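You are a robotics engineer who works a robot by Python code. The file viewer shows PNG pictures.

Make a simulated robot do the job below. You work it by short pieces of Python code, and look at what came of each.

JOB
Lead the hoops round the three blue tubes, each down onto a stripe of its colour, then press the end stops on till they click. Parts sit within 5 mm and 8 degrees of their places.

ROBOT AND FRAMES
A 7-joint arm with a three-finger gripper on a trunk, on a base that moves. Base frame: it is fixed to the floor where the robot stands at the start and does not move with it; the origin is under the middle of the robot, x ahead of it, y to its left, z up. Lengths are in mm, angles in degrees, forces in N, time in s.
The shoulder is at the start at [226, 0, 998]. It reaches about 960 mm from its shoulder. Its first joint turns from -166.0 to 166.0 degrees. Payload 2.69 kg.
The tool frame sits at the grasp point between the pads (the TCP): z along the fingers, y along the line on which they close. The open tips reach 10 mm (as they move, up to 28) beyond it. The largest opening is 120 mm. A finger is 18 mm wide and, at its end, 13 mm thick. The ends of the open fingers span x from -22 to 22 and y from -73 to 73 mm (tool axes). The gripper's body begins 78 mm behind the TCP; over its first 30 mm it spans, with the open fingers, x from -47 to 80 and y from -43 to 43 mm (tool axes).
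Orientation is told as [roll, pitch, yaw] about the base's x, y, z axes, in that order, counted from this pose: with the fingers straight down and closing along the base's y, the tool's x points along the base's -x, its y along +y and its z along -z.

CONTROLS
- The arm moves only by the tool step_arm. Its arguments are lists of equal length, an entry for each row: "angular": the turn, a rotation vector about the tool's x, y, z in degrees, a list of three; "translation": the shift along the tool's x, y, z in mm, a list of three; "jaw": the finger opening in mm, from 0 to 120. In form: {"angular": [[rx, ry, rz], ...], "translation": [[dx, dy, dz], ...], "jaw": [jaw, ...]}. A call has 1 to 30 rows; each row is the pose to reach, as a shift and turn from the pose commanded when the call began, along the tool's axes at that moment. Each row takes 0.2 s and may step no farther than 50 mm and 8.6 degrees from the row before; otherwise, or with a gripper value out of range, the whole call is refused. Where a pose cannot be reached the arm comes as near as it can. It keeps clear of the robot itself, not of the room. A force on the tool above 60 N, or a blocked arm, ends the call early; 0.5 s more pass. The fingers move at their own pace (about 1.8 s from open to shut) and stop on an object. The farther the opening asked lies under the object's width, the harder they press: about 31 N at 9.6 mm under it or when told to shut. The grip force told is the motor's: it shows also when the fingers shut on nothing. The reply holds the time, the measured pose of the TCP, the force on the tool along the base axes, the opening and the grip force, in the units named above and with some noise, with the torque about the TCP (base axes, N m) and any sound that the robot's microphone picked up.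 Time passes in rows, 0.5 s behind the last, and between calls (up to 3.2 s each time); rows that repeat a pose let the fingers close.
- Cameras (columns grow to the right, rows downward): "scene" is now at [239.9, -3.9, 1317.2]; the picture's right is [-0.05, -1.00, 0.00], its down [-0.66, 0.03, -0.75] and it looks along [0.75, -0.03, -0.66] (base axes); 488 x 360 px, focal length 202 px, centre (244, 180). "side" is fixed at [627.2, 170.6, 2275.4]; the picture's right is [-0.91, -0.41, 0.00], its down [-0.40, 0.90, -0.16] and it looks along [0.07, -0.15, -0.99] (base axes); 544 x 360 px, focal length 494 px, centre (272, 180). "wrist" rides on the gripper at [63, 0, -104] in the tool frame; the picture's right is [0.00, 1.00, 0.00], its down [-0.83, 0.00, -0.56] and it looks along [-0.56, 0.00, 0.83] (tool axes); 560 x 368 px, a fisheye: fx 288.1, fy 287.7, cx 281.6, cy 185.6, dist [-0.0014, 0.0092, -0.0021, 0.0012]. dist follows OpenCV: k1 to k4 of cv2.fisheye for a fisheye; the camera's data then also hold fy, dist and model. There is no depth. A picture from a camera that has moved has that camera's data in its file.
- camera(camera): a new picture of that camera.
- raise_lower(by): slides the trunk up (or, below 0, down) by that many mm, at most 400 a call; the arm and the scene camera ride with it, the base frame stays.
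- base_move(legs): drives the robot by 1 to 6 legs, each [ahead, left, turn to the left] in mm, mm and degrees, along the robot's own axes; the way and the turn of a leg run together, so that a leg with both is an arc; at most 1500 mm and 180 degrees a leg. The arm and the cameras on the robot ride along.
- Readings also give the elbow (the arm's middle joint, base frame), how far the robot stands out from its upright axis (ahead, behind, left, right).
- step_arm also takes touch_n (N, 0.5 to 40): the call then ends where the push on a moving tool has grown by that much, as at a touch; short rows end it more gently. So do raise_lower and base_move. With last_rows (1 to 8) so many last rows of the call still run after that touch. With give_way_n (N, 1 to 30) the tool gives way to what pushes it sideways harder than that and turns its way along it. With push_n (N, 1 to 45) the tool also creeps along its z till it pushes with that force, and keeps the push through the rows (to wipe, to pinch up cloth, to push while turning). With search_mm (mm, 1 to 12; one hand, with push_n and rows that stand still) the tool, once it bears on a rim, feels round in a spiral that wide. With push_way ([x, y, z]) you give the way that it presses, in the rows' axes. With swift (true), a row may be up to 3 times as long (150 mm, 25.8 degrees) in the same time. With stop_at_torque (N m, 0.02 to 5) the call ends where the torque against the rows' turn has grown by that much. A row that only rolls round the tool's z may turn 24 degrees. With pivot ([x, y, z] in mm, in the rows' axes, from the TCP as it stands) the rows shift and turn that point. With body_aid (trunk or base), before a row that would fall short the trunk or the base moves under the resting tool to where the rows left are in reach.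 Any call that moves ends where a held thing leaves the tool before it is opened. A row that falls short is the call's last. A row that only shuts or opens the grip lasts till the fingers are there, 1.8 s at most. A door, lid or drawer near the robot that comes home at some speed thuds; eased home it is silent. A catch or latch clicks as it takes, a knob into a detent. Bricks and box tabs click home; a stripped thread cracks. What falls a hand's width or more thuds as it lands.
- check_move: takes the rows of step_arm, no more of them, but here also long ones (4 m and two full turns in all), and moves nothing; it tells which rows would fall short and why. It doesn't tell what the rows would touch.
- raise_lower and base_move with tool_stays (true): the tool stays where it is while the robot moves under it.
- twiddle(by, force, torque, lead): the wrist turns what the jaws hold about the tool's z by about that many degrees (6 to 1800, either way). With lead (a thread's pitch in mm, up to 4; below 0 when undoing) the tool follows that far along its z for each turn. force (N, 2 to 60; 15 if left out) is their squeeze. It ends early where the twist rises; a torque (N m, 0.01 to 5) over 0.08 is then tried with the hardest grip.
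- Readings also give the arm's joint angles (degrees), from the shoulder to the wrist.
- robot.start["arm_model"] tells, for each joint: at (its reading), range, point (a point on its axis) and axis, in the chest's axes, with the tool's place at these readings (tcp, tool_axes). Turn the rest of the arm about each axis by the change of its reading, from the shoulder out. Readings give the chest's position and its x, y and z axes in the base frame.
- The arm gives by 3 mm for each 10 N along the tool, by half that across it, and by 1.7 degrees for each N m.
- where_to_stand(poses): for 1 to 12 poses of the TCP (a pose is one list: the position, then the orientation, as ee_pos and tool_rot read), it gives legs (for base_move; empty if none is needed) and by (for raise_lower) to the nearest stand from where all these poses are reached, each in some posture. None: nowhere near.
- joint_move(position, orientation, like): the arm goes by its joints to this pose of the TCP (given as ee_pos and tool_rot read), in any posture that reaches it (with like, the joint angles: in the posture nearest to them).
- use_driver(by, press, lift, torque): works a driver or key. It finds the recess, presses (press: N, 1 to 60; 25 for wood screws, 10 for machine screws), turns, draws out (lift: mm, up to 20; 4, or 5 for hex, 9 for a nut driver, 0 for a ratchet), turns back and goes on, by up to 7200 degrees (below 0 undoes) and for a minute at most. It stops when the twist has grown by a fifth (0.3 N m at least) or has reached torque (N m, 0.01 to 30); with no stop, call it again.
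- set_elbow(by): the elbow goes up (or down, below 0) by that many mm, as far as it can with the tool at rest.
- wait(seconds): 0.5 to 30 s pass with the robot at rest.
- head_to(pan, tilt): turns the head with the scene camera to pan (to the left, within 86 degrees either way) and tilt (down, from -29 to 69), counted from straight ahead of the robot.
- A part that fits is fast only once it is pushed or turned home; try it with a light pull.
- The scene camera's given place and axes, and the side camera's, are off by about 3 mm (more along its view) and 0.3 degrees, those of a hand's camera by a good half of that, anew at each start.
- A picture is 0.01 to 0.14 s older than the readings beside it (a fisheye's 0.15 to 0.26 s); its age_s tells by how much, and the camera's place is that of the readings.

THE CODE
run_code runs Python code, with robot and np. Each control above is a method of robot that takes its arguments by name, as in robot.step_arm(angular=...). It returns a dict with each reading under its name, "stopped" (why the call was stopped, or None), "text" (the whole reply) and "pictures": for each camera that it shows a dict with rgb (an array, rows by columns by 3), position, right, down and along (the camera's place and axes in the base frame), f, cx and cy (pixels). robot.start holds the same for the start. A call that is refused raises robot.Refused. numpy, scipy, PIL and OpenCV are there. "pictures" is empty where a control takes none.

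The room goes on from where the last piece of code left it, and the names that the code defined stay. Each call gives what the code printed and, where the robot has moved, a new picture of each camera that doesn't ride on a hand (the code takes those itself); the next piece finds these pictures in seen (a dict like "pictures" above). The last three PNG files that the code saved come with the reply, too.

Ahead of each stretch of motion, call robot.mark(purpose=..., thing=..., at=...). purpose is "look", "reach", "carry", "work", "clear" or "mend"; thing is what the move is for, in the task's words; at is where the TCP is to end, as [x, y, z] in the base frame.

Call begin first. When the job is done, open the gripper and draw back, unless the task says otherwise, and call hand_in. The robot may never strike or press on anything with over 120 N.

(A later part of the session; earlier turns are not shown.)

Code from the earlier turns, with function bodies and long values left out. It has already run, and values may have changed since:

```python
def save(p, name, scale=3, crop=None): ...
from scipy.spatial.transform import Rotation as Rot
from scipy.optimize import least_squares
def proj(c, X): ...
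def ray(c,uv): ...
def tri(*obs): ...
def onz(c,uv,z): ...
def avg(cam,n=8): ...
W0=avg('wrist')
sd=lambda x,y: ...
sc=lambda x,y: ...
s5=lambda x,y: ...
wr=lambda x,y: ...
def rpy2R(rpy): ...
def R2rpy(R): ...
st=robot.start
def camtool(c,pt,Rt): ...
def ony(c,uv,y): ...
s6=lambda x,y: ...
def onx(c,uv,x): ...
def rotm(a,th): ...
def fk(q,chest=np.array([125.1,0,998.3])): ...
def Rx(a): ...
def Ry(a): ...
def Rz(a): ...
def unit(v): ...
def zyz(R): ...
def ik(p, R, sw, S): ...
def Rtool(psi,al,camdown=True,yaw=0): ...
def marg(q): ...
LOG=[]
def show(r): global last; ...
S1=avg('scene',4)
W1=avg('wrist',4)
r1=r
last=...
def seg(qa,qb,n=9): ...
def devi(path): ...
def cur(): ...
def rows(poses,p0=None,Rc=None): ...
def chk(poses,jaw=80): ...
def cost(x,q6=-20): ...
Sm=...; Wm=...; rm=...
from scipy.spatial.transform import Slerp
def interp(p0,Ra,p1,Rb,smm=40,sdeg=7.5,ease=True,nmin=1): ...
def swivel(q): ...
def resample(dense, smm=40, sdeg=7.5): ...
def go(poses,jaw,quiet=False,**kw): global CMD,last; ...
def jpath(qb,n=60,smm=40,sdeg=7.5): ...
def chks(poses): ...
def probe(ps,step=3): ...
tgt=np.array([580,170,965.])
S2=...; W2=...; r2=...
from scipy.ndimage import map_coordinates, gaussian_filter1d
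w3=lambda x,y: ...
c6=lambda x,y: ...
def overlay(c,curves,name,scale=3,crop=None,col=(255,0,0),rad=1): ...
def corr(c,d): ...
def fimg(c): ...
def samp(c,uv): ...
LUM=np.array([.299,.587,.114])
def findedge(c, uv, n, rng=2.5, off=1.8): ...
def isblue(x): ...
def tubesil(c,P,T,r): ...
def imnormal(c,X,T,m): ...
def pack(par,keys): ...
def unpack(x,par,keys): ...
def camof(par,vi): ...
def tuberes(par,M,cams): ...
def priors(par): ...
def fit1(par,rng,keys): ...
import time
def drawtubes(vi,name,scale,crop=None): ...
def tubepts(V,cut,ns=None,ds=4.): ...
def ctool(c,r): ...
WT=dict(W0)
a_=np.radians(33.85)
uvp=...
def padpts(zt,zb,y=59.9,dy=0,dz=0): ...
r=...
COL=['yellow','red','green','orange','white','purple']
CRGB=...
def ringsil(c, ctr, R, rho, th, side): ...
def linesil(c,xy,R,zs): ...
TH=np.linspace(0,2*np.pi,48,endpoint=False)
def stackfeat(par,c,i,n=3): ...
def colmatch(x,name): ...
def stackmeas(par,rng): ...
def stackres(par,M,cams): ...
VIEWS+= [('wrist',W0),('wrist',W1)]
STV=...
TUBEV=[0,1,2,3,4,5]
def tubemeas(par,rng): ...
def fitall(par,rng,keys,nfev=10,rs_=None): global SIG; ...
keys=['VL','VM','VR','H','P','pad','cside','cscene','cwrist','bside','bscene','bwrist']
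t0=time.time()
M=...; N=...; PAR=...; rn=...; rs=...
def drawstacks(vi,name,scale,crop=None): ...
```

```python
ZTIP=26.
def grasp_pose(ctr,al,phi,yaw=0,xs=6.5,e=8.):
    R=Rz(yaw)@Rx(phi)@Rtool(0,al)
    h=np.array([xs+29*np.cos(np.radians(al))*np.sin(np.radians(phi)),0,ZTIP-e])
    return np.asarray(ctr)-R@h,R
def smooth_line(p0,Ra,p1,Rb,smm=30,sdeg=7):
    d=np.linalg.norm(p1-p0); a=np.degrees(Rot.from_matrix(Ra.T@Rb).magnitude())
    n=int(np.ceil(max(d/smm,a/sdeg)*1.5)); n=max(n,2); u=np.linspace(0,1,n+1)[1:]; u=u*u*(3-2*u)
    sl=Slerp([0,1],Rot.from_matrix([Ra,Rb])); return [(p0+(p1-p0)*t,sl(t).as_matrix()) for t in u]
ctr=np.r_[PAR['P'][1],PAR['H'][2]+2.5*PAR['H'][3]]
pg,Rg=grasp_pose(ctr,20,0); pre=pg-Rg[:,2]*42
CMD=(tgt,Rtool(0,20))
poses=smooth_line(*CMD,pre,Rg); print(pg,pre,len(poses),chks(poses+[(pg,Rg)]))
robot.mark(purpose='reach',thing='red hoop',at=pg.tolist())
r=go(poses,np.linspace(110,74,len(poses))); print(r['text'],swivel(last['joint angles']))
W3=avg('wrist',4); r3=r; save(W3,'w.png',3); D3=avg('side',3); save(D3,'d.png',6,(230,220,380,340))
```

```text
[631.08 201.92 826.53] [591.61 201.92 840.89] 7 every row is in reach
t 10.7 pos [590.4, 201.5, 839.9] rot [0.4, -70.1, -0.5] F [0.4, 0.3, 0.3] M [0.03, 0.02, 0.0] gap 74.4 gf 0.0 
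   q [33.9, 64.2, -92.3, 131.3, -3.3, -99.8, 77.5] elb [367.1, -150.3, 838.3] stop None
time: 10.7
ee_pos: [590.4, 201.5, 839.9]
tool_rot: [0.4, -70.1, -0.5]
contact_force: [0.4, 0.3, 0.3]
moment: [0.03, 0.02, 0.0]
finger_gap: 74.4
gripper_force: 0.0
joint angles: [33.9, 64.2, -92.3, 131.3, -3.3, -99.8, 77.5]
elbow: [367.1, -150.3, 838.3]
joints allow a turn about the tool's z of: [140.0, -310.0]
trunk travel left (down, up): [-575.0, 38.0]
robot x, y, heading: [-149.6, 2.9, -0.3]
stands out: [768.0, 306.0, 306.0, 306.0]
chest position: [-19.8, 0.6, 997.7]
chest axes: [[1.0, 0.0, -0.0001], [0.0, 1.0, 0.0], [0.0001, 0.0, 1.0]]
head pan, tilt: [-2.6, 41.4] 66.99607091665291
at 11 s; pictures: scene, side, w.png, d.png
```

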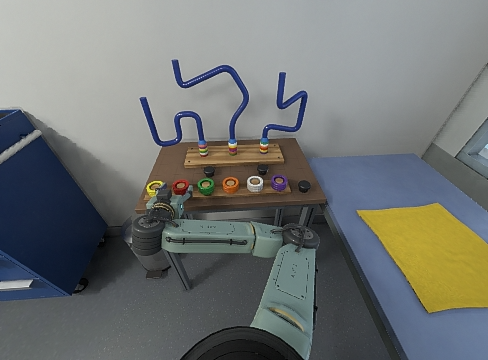

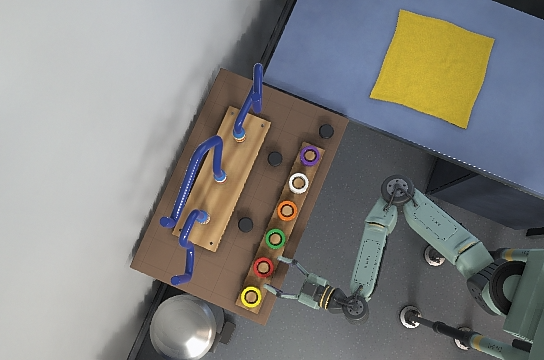

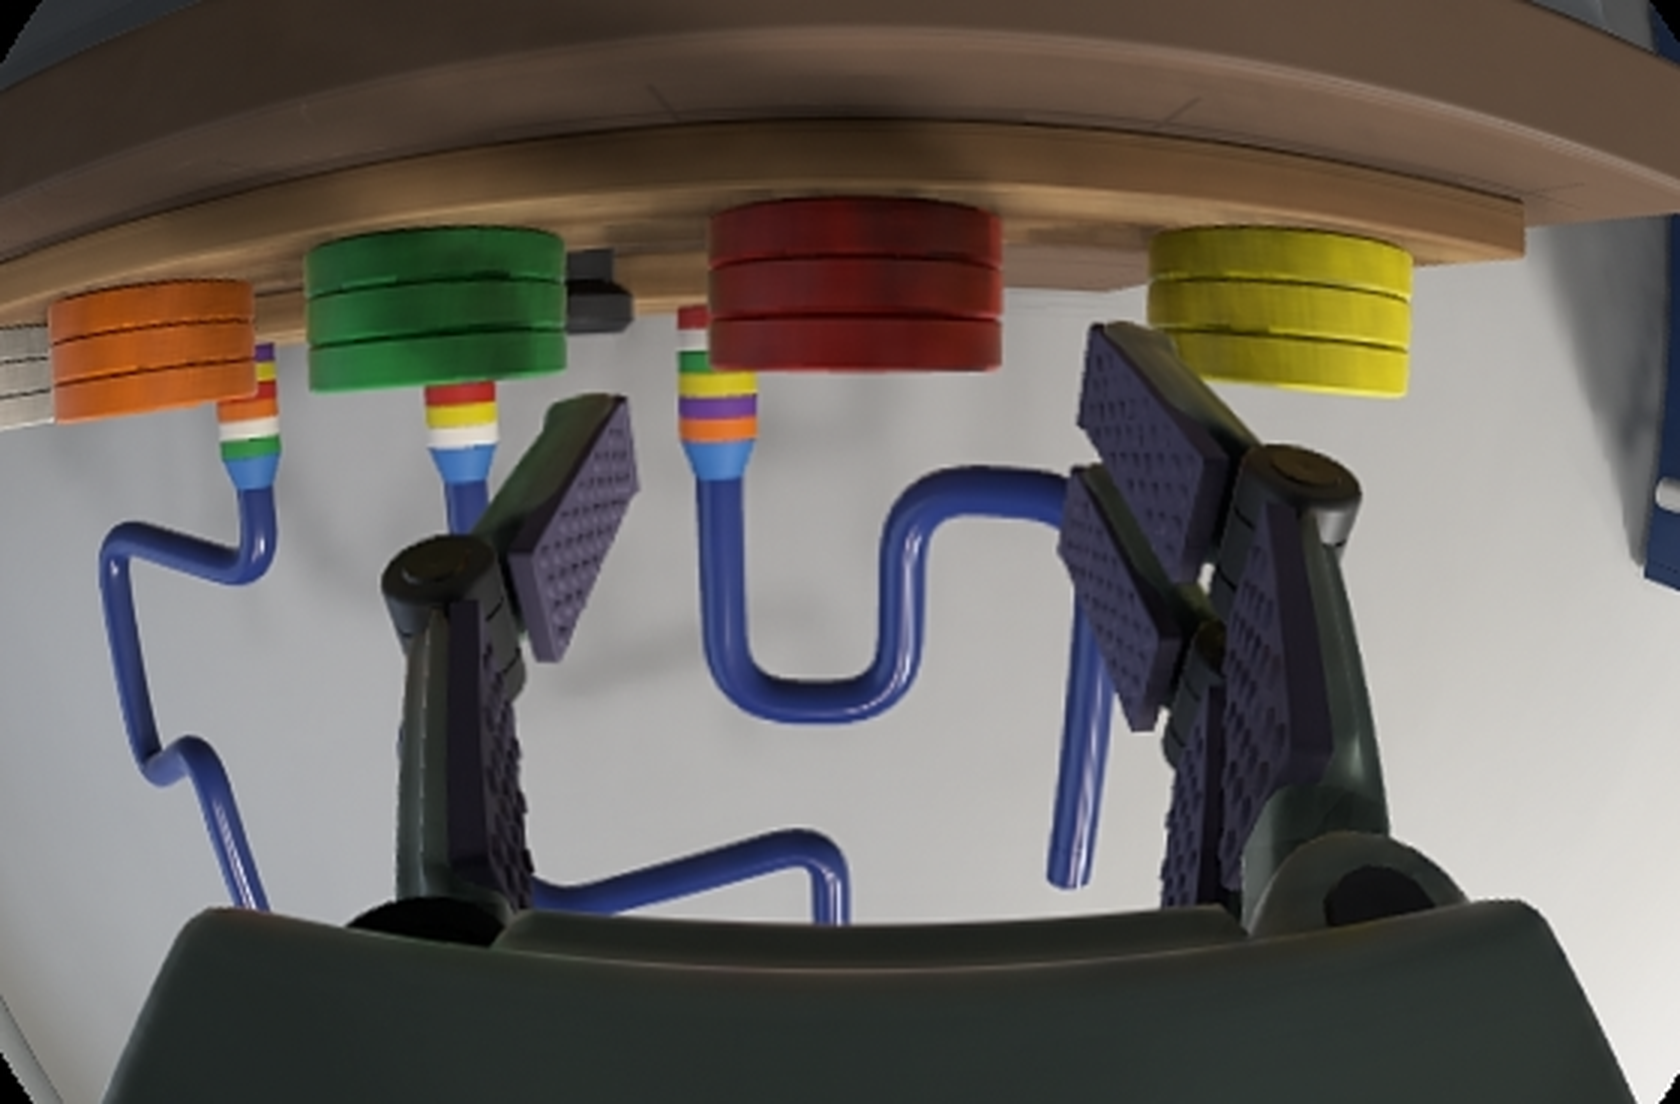

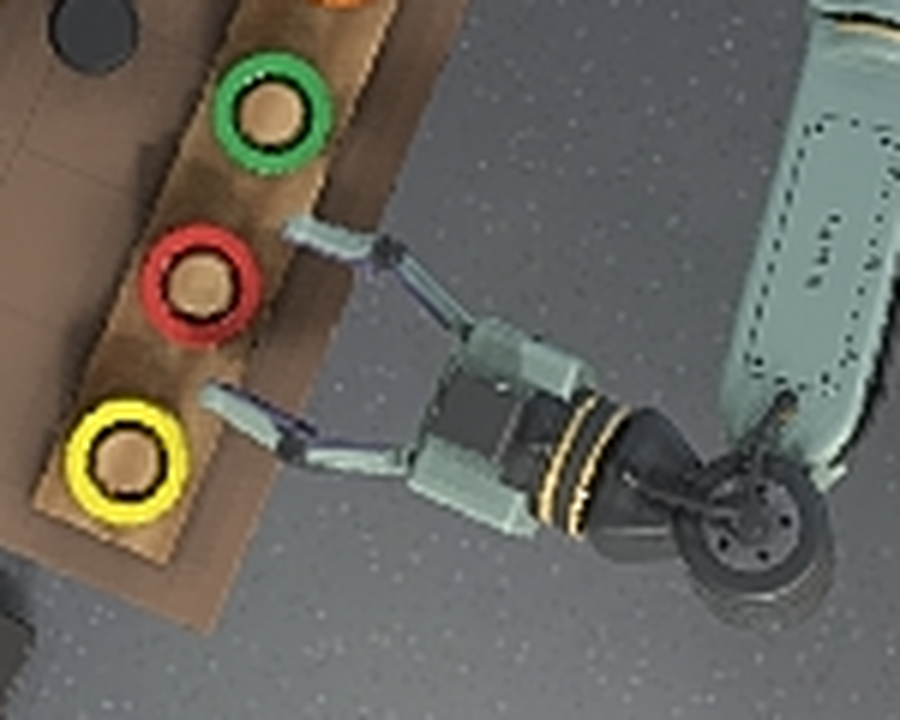

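```python
VIEWS.append(('wrist',W3)); STV[8]={0:3,1:3,2:3,3:3}; TUBEV.append(8)
PAR['v8']=np.zeros(6)
def fitall(par,rng,keys,nfev=10,rs_=None):
    M=tubemeas(par,rng); N=stackmeas(par,rs_ or rng)
    def f(x):
        p=unpack(x,par,keys); cams=[camof(p,i) for i in range(len(VIEWS))]
        ex=[np.r_[p['V'+k][0,2]-par['V'+k][0,2],p['V'+k][-1,2]-876,(p['V'+k][0,:2]-p['V'+k][1,:2])*30,(p['V'+k][-1,:2]-p['V'+k][-2,:2])*30] for k in 'LMR']
        pad=np.r_[(proj(corr(WT,p['cwrist']),padpts(*p['pad']))-uvp).ravel()/1.,(p['pad'][0]-10)/.5]
        rob=np.concatenate([np.concatenate(tuberes(p,M,cams))/.3,np.concatenate(stackres(p,N,cams))/.5])
        rob=np.sign(rob)*np.sqrt(2*(np.sqrt(1+rob**2)-1))*.6
        return np.concatenate([rob,priors(p),*ex,pad,[(p['H'][4]-1.5)/.2]])
    r=least_squares(f,pack(par,keys),max_nfev=nfev); p=unpack(r.x,par,keys)
    cams=[camof(p,i) for i in range(len(VIEWS))]
    global SIG; SIG=unpack(np.sqrt(np.diag(np.linalg.pinv(r.jac.T@r.jac))),par,keys)
    return p,M,tuberes(p,M,cams),N,stackres(p,N,cams)
drawstacks(8,'w0.png',4,(0,40,500,150))
t0=time.time()
for rng in (2.5,1.3):
    PAR,M,rs,N,rn=fitall(PAR,rng,keys,4)
print(time.time()-t0)
def report():
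    for m,r_ in zip(M,rs): print(m[0],m[1],len(r_),np.round(np.median(np.abs(r_)),2),end=' | ')
    print()
    for m,r_ in zip(N,rn): print(m[0],m[2],len(r_),np.round(np.median(np.abs(r_)),2),end=' | ')
    for k in keys: print(k,PAR[k].tolist() if 0 else np.round(PAR[k],2).tolist(),SIG[k].max().round(2))
report()
drawstacks(8,'w.png',4,(0,40,500,150))
WC=corr(WT,PAR['cwrist'])
for (x,y),yy in (((626,397),-37.2),((639,488),-37.2),((530,556),-37.2),((557,660),-37.2),((1090,325),37.2),((1078,424),37.2),((1070,468),37.2),((1058,548),37.2),((1203,460),37.2),((1130,730),37.2)):
    print(ony(WC,w3(x,y),yy))
```

```text
55.71169900894165
L 0 70 0.16 | L 1 73 0.14 | L 3 61 0.11 | L 4 173 0.12 | L 5 166 0.14 | L 8 136 0.2 | M 0 125 0.18 | M 1 96 0.08 | M 2 144 0.1 | M 3 70 0.07 | M 4 189 0.09 | M 5 128 0.11 | M 8 46 0.13 | R 0 113 0.49 | R 1 88 0.12 | R 2 117 0.11 | R 3 10 0.11 | R 4 178 0.12 | R 5 125 0.12 | R 8 148 0.14 | 
0 0 6 0.31 | 1 0 6 0.28 | 3 0 6 0.34 | 4 0 33 0.15 | 0 1 37 0.2 | 2 1 31 0.19 | 3 1 30 0.29 | 1 2 28 0.31 | 2 2 22 0.22 | 3 2 30 0.25 | 4 2 44 0.15 | 0 3 31 0.25 | 1 3 26 0.19 | 2 3 19 0.24 | 3 3 40 0.24 | 4 3 50 0.13 | 5 3 5 0.2 | 0 6 76 0.15 | 1 6 74 0.2 | 2 6 77 0.2 | 5 6 35 0.11 | 0 7 84 0.19 | 1 7 74 0.25 | 2 7 78 0.25 | 3 7 75 0.15 | 0 8 53 0.7 | 1 8 24 0.35 | 2 8 57 0.35 | 3 8 59 0.24 | VL [[824.54, 312.54, 1067.9], [824.54, 312.54, 880.97], [855.05, 227.19, 880.77], [865.9, 226.88, 991.71], [867.6, 141.44, 991.31], [867.6, 141.44, 876.0]] 1.0
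VM [[885.82, 191.77, 1169.09], [885.82, 191.77, 1082.66], [889.12, 10.75, 1152.29], [881.1, -59.35, 1042.48], [871.52, 10.04, 950.49], [871.52, 10.04, 876.0]] 1.0
VR [[823.58, -166.77, 1141.29], [823.58, -166.77, 1017.08], [867.5, -272.14, 1070.62], [876.56, -270.53, 900.93], [874.4, -130.9, 930.17], [874.4, -130.9, 876.0]] 1.0
H [29.01, 20.22, 790.94, 10.06, 1.52, 14.44, 816.19] 0.47
P [[642.48, 293.15], [644.47, 202.46], [646.16, 111.9], [646.76, 21.07], [652.6, -69.97], [652.56, -157.52]] 0.88
pad [8.23, -39.05] 0.35
cside [1.25, -1.64, -8.44, -0.02, -0.25, -0.12] 2.59
cscene [1.24, -4.26, 2.19, -0.08, -0.17, 0.34] 0.89
cwrist [-2.02, 0.58, -1.35, -0.19, 0.12, 0.18] 0.26
bside [-0.09] 0.04
bscene [-0.09] 0.02
bwrist [-0.06] 0.02
[  8.9 -37.2  21.7]
[ -8.5 -37.2  22.3]
[ 11.5 -37.2 -28.4]
[ -4.1 -37.2 -28.2]
[21.  37.2 22.6]
[ 3.6 37.2 22.3]
[-5.4 37.2 23.4]
[-21.9  37.2  23.3]
[ 22.5  37.2 -26.5]
[-19.4  37.2 -25.7]
at 11 s; pictures: w0.png, w.png
```

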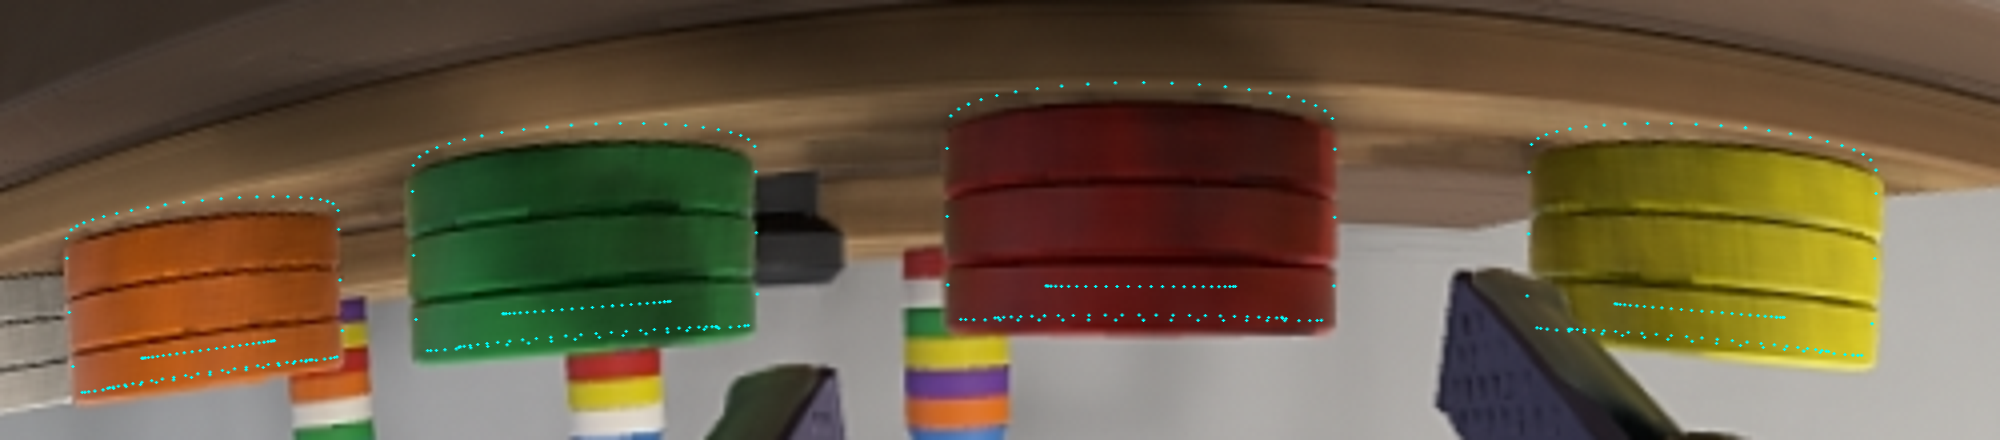

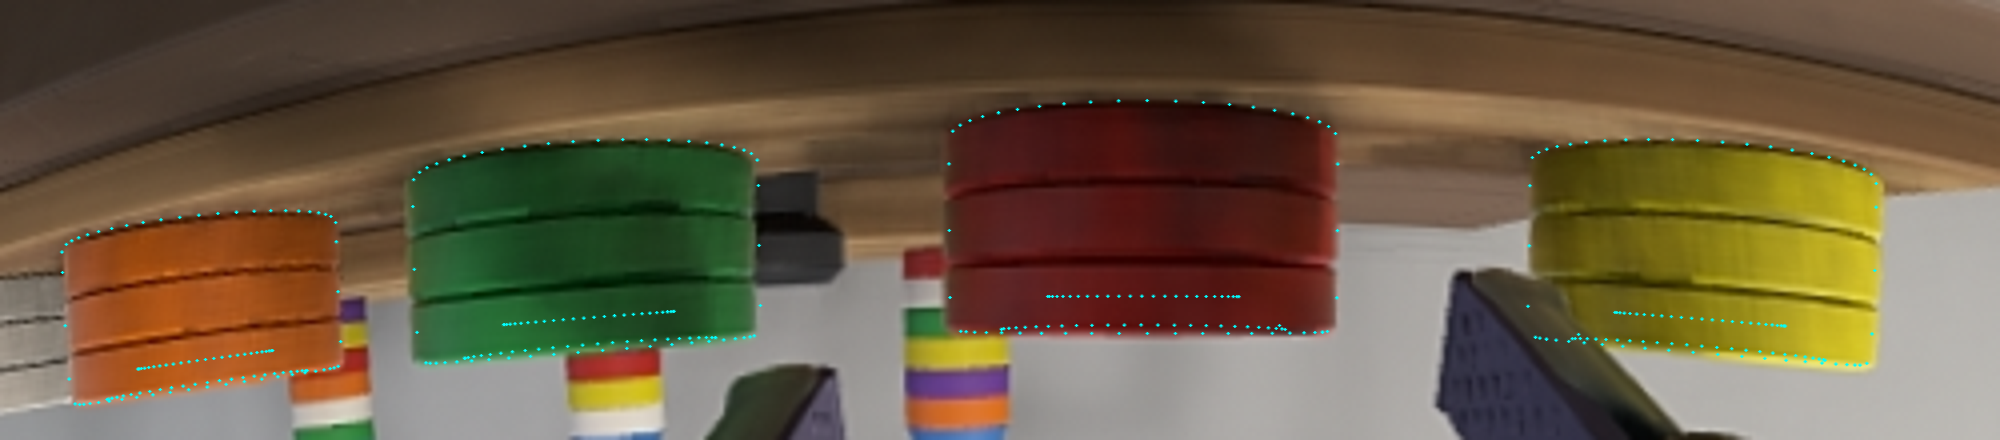

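```python
PAIRS=[(W0,st),(W1,r1),(Wm,rm),(W2,r2),(W3,r3)]
def camM(c):
    u,_,vt=np.linalg.svd(np.stack([c['right'],c['down'],c['along']],1)); return u@vt
def updWT():
    global WT
    ts=[ctool(c,r_) for c,r_ in PAIRS]
    Rm_=Rot.from_matrix([camM(t) for t in ts]); Mm=Rm_.mean()
    WT=dict(WT); WT['position']=np.mean([t['position'] for t in ts],0); WT['right'],WT['down'],WT['along']=Mm.as_matrix().T
    return np.std([t['position'] for t in ts],0),np.degrees((Mm.inv()*Rm_).as_rotvec().std(0))
print(updWT(),WT['position'],camM(WT).round(4).tolist())
def toolpose(c):
    R=camM(c)@camM(WT).T; return c['position']-R@WT['position'],R
_sf=stackfeat
def stackfeat(par,c,i,n=3):
    X,T,m,kind,vis=_sf(par,c,i,n)
    d=c['position']-np.r_[par['P'][i],820]
    if d[2]/np.linalg.norm(d)<.4: vis=vis&(kind<3)
    return X,T,m,kind,vis
_pr=priors
def priors(par):
    P=par['P']; i=np.arange(6); A=np.c_[np.ones(6),i]; res=P-A@np.linalg.lstsq(A,P,rcond=None)[0]
    return np.r_[_pr(par),res.ravel()/.4]
for i in (1,2,3,4,5,6,7,8): PAR['v%d'%i]=np.zeros(6)
keys2=keys+['v%d'%i for i in (1,3,5,6,7,8)]
t0=time.time()
for rng in (1.5,1.2):
    PAR,M,rs,N,rn=fitall(PAR,rng,keys2,3)
print(time.time()-t0); report()
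for i in (1,3,5,6,7,8): print(i,PAR['v%d'%i])
p,R=toolpose(W3); print(p,CMD[0],np.degrees(Rot.from_matrix(R@CMD[1].T).as_rotvec()))
p,R=toolpose(W2); print(p,tgt,np.degrees(Rot.from_matrix(R@CMD[1].T).as_rotvec()))
```

```text
(array([0.4 , 0.56, 0.86]), array([0.02, 0.06, 0.05])) [  63.03    0.12 -103.85] [[0.0033, -0.8308, -0.5566], [1.0, 0.0026, 0.0022], [-0.0004, -0.5566, 0.8308]]
55.47548055648804
L 0 68 0.14 | L 1 72 0.1 | L 3 61 0.09 | L 4 170 0.11 | L 5 165 0.11 | L 8 135 0.1 | M 0 123 0.15 | M 1 98 0.09 | M 2 146 0.1 | M 3 73 0.08 | M 4 191 0.09 | M 5 130 0.12 | M 8 47 0.1 | R 0 102 0.32 | R 1 88 0.12 | R 2 116 0.12 | R 3 10 0.12 | R 4 178 0.11 | R 5 125 0.1 | R 8 147 0.11 | 
0 0 6 0.09 | 1 0 6 0.06 | 2 0 4 0.15 | 3 0 10 0.19 | 4 0 33 0.15 | 0 1 36 0.19 | 2 1 36 0.15 | 3 1 32 0.16 | 1 2 28 0.12 | 2 2 29 0.18 | 3 2 30 0.18 | 4 2 43 0.15 | 0 3 28 0.17 | 1 3 27 0.14 | 2 3 25 0.19 | 3 3 32 0.3 | 4 3 49 0.13 | 5 4 4 0.28 | 0 6 76 0.15 | 1 6 76 0.15 | 2 6 78 0.16 | 5 6 33 0.13 | 0 7 85 0.15 | 1 7 74 0.14 | 2 7 81 0.12 | 3 7 72 0.13 | 0 8 28 0.36 | 1 8 22 0.38 | 2 8 33 0.16 | 3 8 33 0.22 | VL [[821.83, 310.16, 1067.89], [821.83, 310.16, 879.91], [853.42, 225.5, 879.99], [863.74, 225.52, 989.93], [865.07, 140.46, 989.67], [865.07, 140.46, 876.0]] 1.0
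VM [[883.7, 190.76, 1169.09], [883.7, 190.76, 1080.27], [887.13, 10.74, 1149.98], [878.78, -59.28, 1040.55], [869.01, 9.83, 949.76], [869.01, 9.83, 876.0]] 1.0
VR [[821.38, -165.92, 1141.28], [821.38, -165.92, 1015.75], [863.39, -269.89, 1069.54], [873.4, -269.4, 900.55], [871.58, -130.53, 929.71], [871.58, -130.53, 876.0]] 1.11
H [28.95, 20.12, 791.37, 9.92, 1.33, 14.23, 816.71] 0.54
P [[641.34, 291.19], [643.58, 201.0], [645.61, 110.62], [647.64, 20.11], [650.3, -69.84], [652.52, -160.02]] 0.85
pad [8.88, -38.16] 0.43
cside [-0.07, -1.92, -2.63, -0.07, -0.12, -0.14] 2.99
cscene [0.75, -1.62, 5.88, 0.02, -0.12, 0.3] 1.34
cwrist [-1.85, 0.66, -0.41, -0.08, -0.11, 0.04] 0.35
bside [-0.13] 0.04
bscene [-0.11] 0.02
bwrist [-0.11] 0.02
1 [ 0.01 -0.07  0.02  0.01  0.    0.01]
3 [-0.   -0.   -0.01  0.   -0.01  0.  ]
5 [ 0.39 -0.35 -0.56  0.05  0.04  0.02]
6 [-0.22 -0.13 -0.25  0.01 -0.03  0.  ]
7 [-0.01  0.46  0.01 -0.06  0.    0.  ]
8 [-0.14  0.01  0.29 -0.02 -0.01 -0.02]
[589.61 201.05 840.37] [591.61 201.92 840.89] [ 0.11 -0.08 -0.04]
[579.76 169.65 964.51] [580. 170. 965.] [ 0.13 -0.19 -0.14]
at 11 s; pictures: none, as the robot has not moved
```

```python
ZTIP=27.
def wshot(n=1):
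    c=avg('wrist',n) if n>1 else robot.camera(camera='wrist')['pictures']['wrist']
    return c
WL=W3
def here(): return toolpose(WL)
def go(poses,jaw,quiet=False,ref=None,n=1,**kw):
    global last,CMD,WL
    p0,Rc=ref if ref is not None else here()
    a,t=rows(poses,p0,Rc)
    j=list(map(float,jaw)) if np.ndim(jaw) else [float(jaw)]*len(a)
    r=robot.step_arm(angular=a,translation=t,jaw=j,**kw); last=r; LOG.append({k:v for k,v in r.items() if k!='pictures'})
    WL=wshot(n); CMD=poses[-1]
    p,R=here(); err=p-CMD[0]; ea=np.degrees(Rot.from_matrix(R@CMD[1].T).as_rotvec())
    if not r['stopped'] and np.linalg.norm(p-np.array(r['ee_pos']))<2.5: PAIRS.append(({k:v for k,v in WL.items() if k not in('rgb','fl')},{k:r[k] for k in('ee_pos','tool_rot')}))
    snd=[l for l in r['text'].split('\n') if any(w in l.lower() for w in('sound','heard','click','thud','short','micro'))]
    if not quiet: print('t',r['time'],'p',p.round(1),'err',err.round(1),ea.round(1),'F',r['contact_force'],'M',r['moment'],'gap',r['finger_gap'],r['gripper_force'],'q',np.round(r['joint angles']).astype(int).tolist(),'STOP: '+str(r['stopped']) if r['stopped'] else '',snd or '')
    return r
def chks(poses):
    a,t=rows(poses,*here()); r=robot.check_move(angular=a,translation=t,jaw=[60]*len(a)); return r['text'][:220]
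ctr=np.r_[PAR['P'][1],PAR['H'][2]+2.5*PAR['H'][3]]
pg,Rg=grasp_pose(ctr,20,0); print(ctr,pg)
poses=smooth_line(*here(),pg,Rg,smm=16)
robot.mark(purpose='reach',thing='red hoop',at=pg.tolist())
r=go(poses+[(pg,Rg)],[72]*len(poses)+[47],n=4); print(r['text'])
W4=WL; save(W4,'w.png',3)
```

```text
[643.58 201.   816.16] [627.94 201.   828.77]
t 12.7 p [628.7 201.  828.1] err [ 0.8  0.  -0.7] [ 0.1 -0.1 -0.1] F [-0.8, 0.6, 0.5] M [0.0, -0.01, -0.03] gap 57.5 27.5 q [34, 64, -92, 125, -3, -93, 77]  
time: 12.7
ee_pos: [630.7, 200.9, 829.9]
tool_rot: [0.4, -70.1, -0.5]
contact_force: [-0.8, 0.6, 0.5]
moment: [0.0, -0.01, -0.03]
finger_gap: 57.5
gripper_force: 27.5
joint angles: [33.9, 64.3, -91.6, 124.8, -2.6, -93.3, 77.4]
elbow: [367.3, -148.2, 841.3]
joints allow a turn about the tool's z of: [140.0, -310.0]
trunk travel left (down, up): [-575.0, 38.0]
robot x, y, heading: [-149.6, 2.9, -0.3]
stands out: [810.0, 306.0, 306.0, 306.0]
chest position: [-20.9, -0.5, 997.6]
chest axes: [[1.0, 0.0, 0.0], [0.0, 1.0, 0.0], [0.0, 0.0, 1.0]]
head pan, tilt: [-2.6, 41.4]
at 13 s; pictures: scene, side, w.png
```

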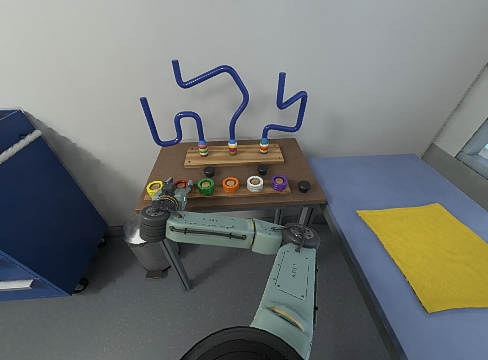

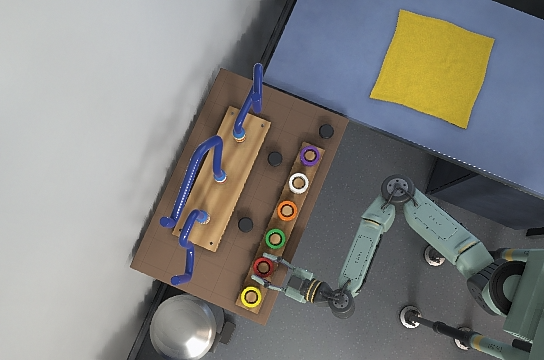

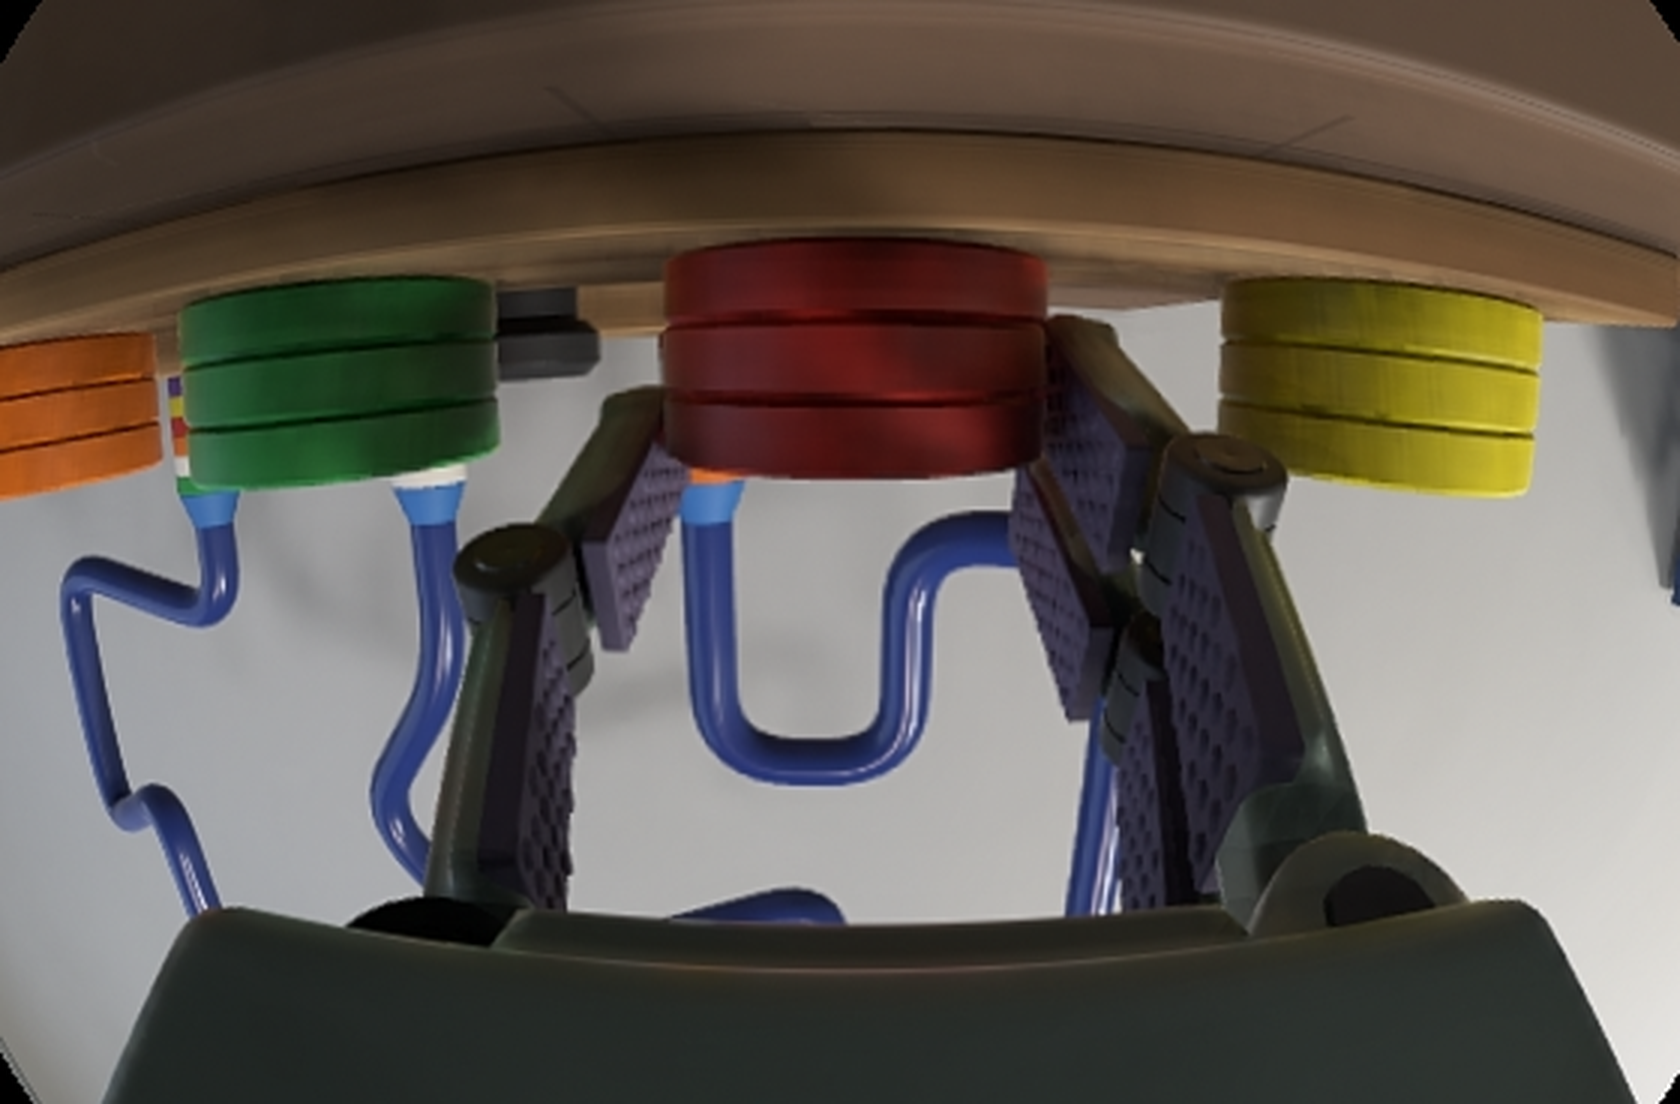

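```python
for c in (S1,Sm,S2,seen['scene']): print(c['position'],c['along'].tolist())
ts=[ctool(c,r_) for c,r_ in PAIRS+[(W4,last)]]
for t in ts: print(t['position'],np.degrees(Rot.from_matrix(camM(t)@camM(WT).T).as_rotvec()))
print(last['pictures'].keys(), [ (k,v['position']) for k,v in last['pictures'].items()], W4['position'])
for l in LOG: print(l['ee_pos'],fk(l['joint angles'],np.array([-20.5,0.1,998]))[0])
for l in (r1,rm,r2): print(l['ee_pos'],fk(l['joint angles'],np.array([-20.5,0.1,998]))[0])
def posefit(c,rng=1.5,tubes='LMR',sp=.6,sr=.1):
    d=np.zeros(6); base=corr(c,PAR['cwrist']); fimg(c)
    for it,rg in enumerate((rng*2.2,rng*1.2)):
        cc=corr(base,d); Ms=[]
        for k in tubes:
            P,T,ns=tubepts(PAR['V'+k],PAR['r'+k],ds=4); X,TT,m,sn=tubesil(cc,P,T,11.); uv,n=imnormal(cc,X,TT,m)
            o,ci,co,g=findedge(c,uv,n,rg)
            ok=isblue(ci)&(g>12)&(sn>.3)&((X-cc['position'])@cc['along']>20)&(co@LUM>85)&((co.max(1)-co.min(1))<40)
            Ms.append((X[ok],uv[ok]+o[ok,None]*n[ok],n[ok]))
        X,uv,n=[np.vstack(x) for x in zip(*Ms)]
        def f(d):
            rr=(np.sum((proj(corr(base,d),X)-uv)*n,1)+PAR['bwrist'][0])/.3
            return np.r_[np.sign(rr)*np.sqrt(2*(np.sqrt(1+rr**2)-1))*.4,d/[sp,sp,sp,sr,sr,sr]]
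        r=least_squares(f,d); d=r.x
    res=np.sum((proj(corr(base,d),X)-uv)*n,1)
    return d,len(X),np.median(np.abs(res)) if len(X) else 0
print(posefit(W4),posefit(W3),posefit(W2))
```

```text
[  93.7   -3.9 1317.3] [0.7494, -0.0345, -0.6612]
[  93.5   -3.9 1316.7] [0.7492, -0.0345, -0.6615]
[  93.4   -3.9 1316.8] [0.7493, -0.0345, -0.6614]
[  93.4   -3.9 1317.3] [0.7492, -0.0345, -0.6614]
[  62.7     1.01 -103.1 ] [-0.01  0.01  0.03]
[  63.7    -0.09 -102.7 ] [-0.04  0.01  0.07]
[  63.25   -0.31 -104.85] [ 0.01 -0.05 -0.09]
[  62.67    0.49 -103.81] [0.1  0.01 0.04]
[  62.81   -0.51 -104.78] [-0.07  0.02 -0.05]
[  65.39    0.18 -105.12] [ 0.01  0.02 -0.07]
dict_keys([]) [] [509.6 201.4 804.2]
[590.4, 201.5, 839.9] [590.89 201.   841.56]
[630.7, 200.9, 829.9] [630.16 201.19 829.05]
[360.0, 217.3, 1001.0] [ 360.    217.15 1000.22]
[445.7, 307.4, 1361.8] [ 446.46  307.47 1361.31]
[579.6, 169.5, 964.2] [579.88 170.26 965.69]
(array([ 0.27, -0.01,  1.13,  0.04, -0.01,  0.01]), 433, np.float64(0.1487970069169891)) (array([-0.01,  0.07,  0.46, -0.02, -0.03, -0.02]), 489, np.float64(0.13218283043543488)) (array([ 0.34, -0.3 , -0.65,  0.05,  0.05,  0.02]), 620, np.float64(0.12214941301426395))
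at 13 s; pictures: none, as the robot has not moved
```

```python
VIEWS.append(('wrist',W4)); TUBEV.append(9); PAR['v9']=posefit(W4)[0]
c2=camof(PAR,5); c3=camof(PAR,8); c4=camof(PAR,9)
def vprofile(c,xy,R,z0,z1):
    zs=np.arange(z0,z1,.1); u=unit(c['position'][:2]-xy); X=np.c_[np.tile(xy+R*u,(len(zs),1)),zs]
    w=np.array([-u[1],u[0],0]); pr=np.mean([samp(c,proj(c,X+w*k)) for k in (-2,-1,0,1,2)],0)
    g=np.linalg.norm(gaussian_filter1d(pr,6,axis=0,order=1),axis=1)*10
    pk=[i for i in range(1,len(g)-1) if g[i]>g[i-1] and g[i]>=g[i+1] and g[i]>8]
    return np.round(zs[pk],1)
def width(c,xy,R,zs,rng=4):
    X,T,m=linesil(c,xy,R,np.array(zs,float)); uv,n=imnormal(c,X,T,m); o,ci,co,g=findedge(c,uv,n,rng)
    sc_=np.linalg.norm(proj(c,X+m)-uv,axis=1); return (R+o/sc_).reshape(2,-1).round(1)
for k in 'LMR':
    xy=PAR['V'+k][-1,:2]
    print(k,'stripes',vprofile(c2,xy,17.3,792,868),'cone top',vprofile(c2,xy,11,868,890),'R',width(c2,xy,17.3,[835,845,855,863,870,876]).tolist())
    print('  W3',vprofile(c3,xy,17.3,800,868))
for k in 'LM': print(k,'tip',vprofile(c2,PAR['V'+k][0,:2],11,PAR['V'+k][0,2]-30,PAR['V'+k][0,2]+15))
print('L tip W3',vprofile(c3,PAR['VL'][0,:2],11,1040,1085))
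for vi in (1,2,4):
    c=camof(PAR,vi); print(vi,[vprofile(c,PAR['V'+k][0,:2],-11,PAR['V'+k][0,2]-15,PAR['V'+k][0,2]+15) for k in 'LMR'])
save(W4,'w.png',10,(150,80,230,140)); save(W2,'w2.png',10,(20,0,100,60)); save(W0,'w3.png',10,(0,155,50,205))
```

```text
L stripes [798.  800.9 808.7 818.9 820.9 829.1 838.4 849.3 859. ] cone top [876.6] R [[14.3, 17.6, 17.6, 15.8, 14.0, 11.7], [18.3, 17.4, 17.7, 16.3, 13.7, 11.7]]
  W3 [804.2 825.2 829.1 839.1 849.1 858.9]
M stripes [797.7 808.5 818.  828.6 838.7 849.5 856.9 858.7] cone top [876.8] R [[17.8, 17.9, 17.9, 16.6, 13.8, 11.4], [17.9, 14.0, 14.9, 16.4, 13.6, 11.3]]
  W3 [801.6 805.8 825.8 828.7 838.9 849.2 859.1]
R stripes [798.6 800.8 808.9 819.  821.  829.1 839.  849.  859. ] cone top [877.2] R [[18.3, 18.2, 18.5, 16.9, 14.0, 11.8], [18.0, 17.4, 17.7, 16.1, 13.9, 10.8]]
  W3 [804.8 808.  824.1 827.2 829.7 838.8 846.3 848.6 859.7]
L tip [1069.7]
M tip [1146.4 1149.9 1166.3 1170.1]
L tip W3 [1069.5]
1 [array([], dtype=float64), array([1165.9]), array([1133.9, 1136.4, 1139.2])]
2 [array([], dtype=float64), array([1168.5]), array([1136.7, 1140.2])]
4 [array([1061.7, 1068.9]), array([1168.2]), array([1139.5, 1142.7])]
at 13 s; pictures: w.png, w2.png, w3.png
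```

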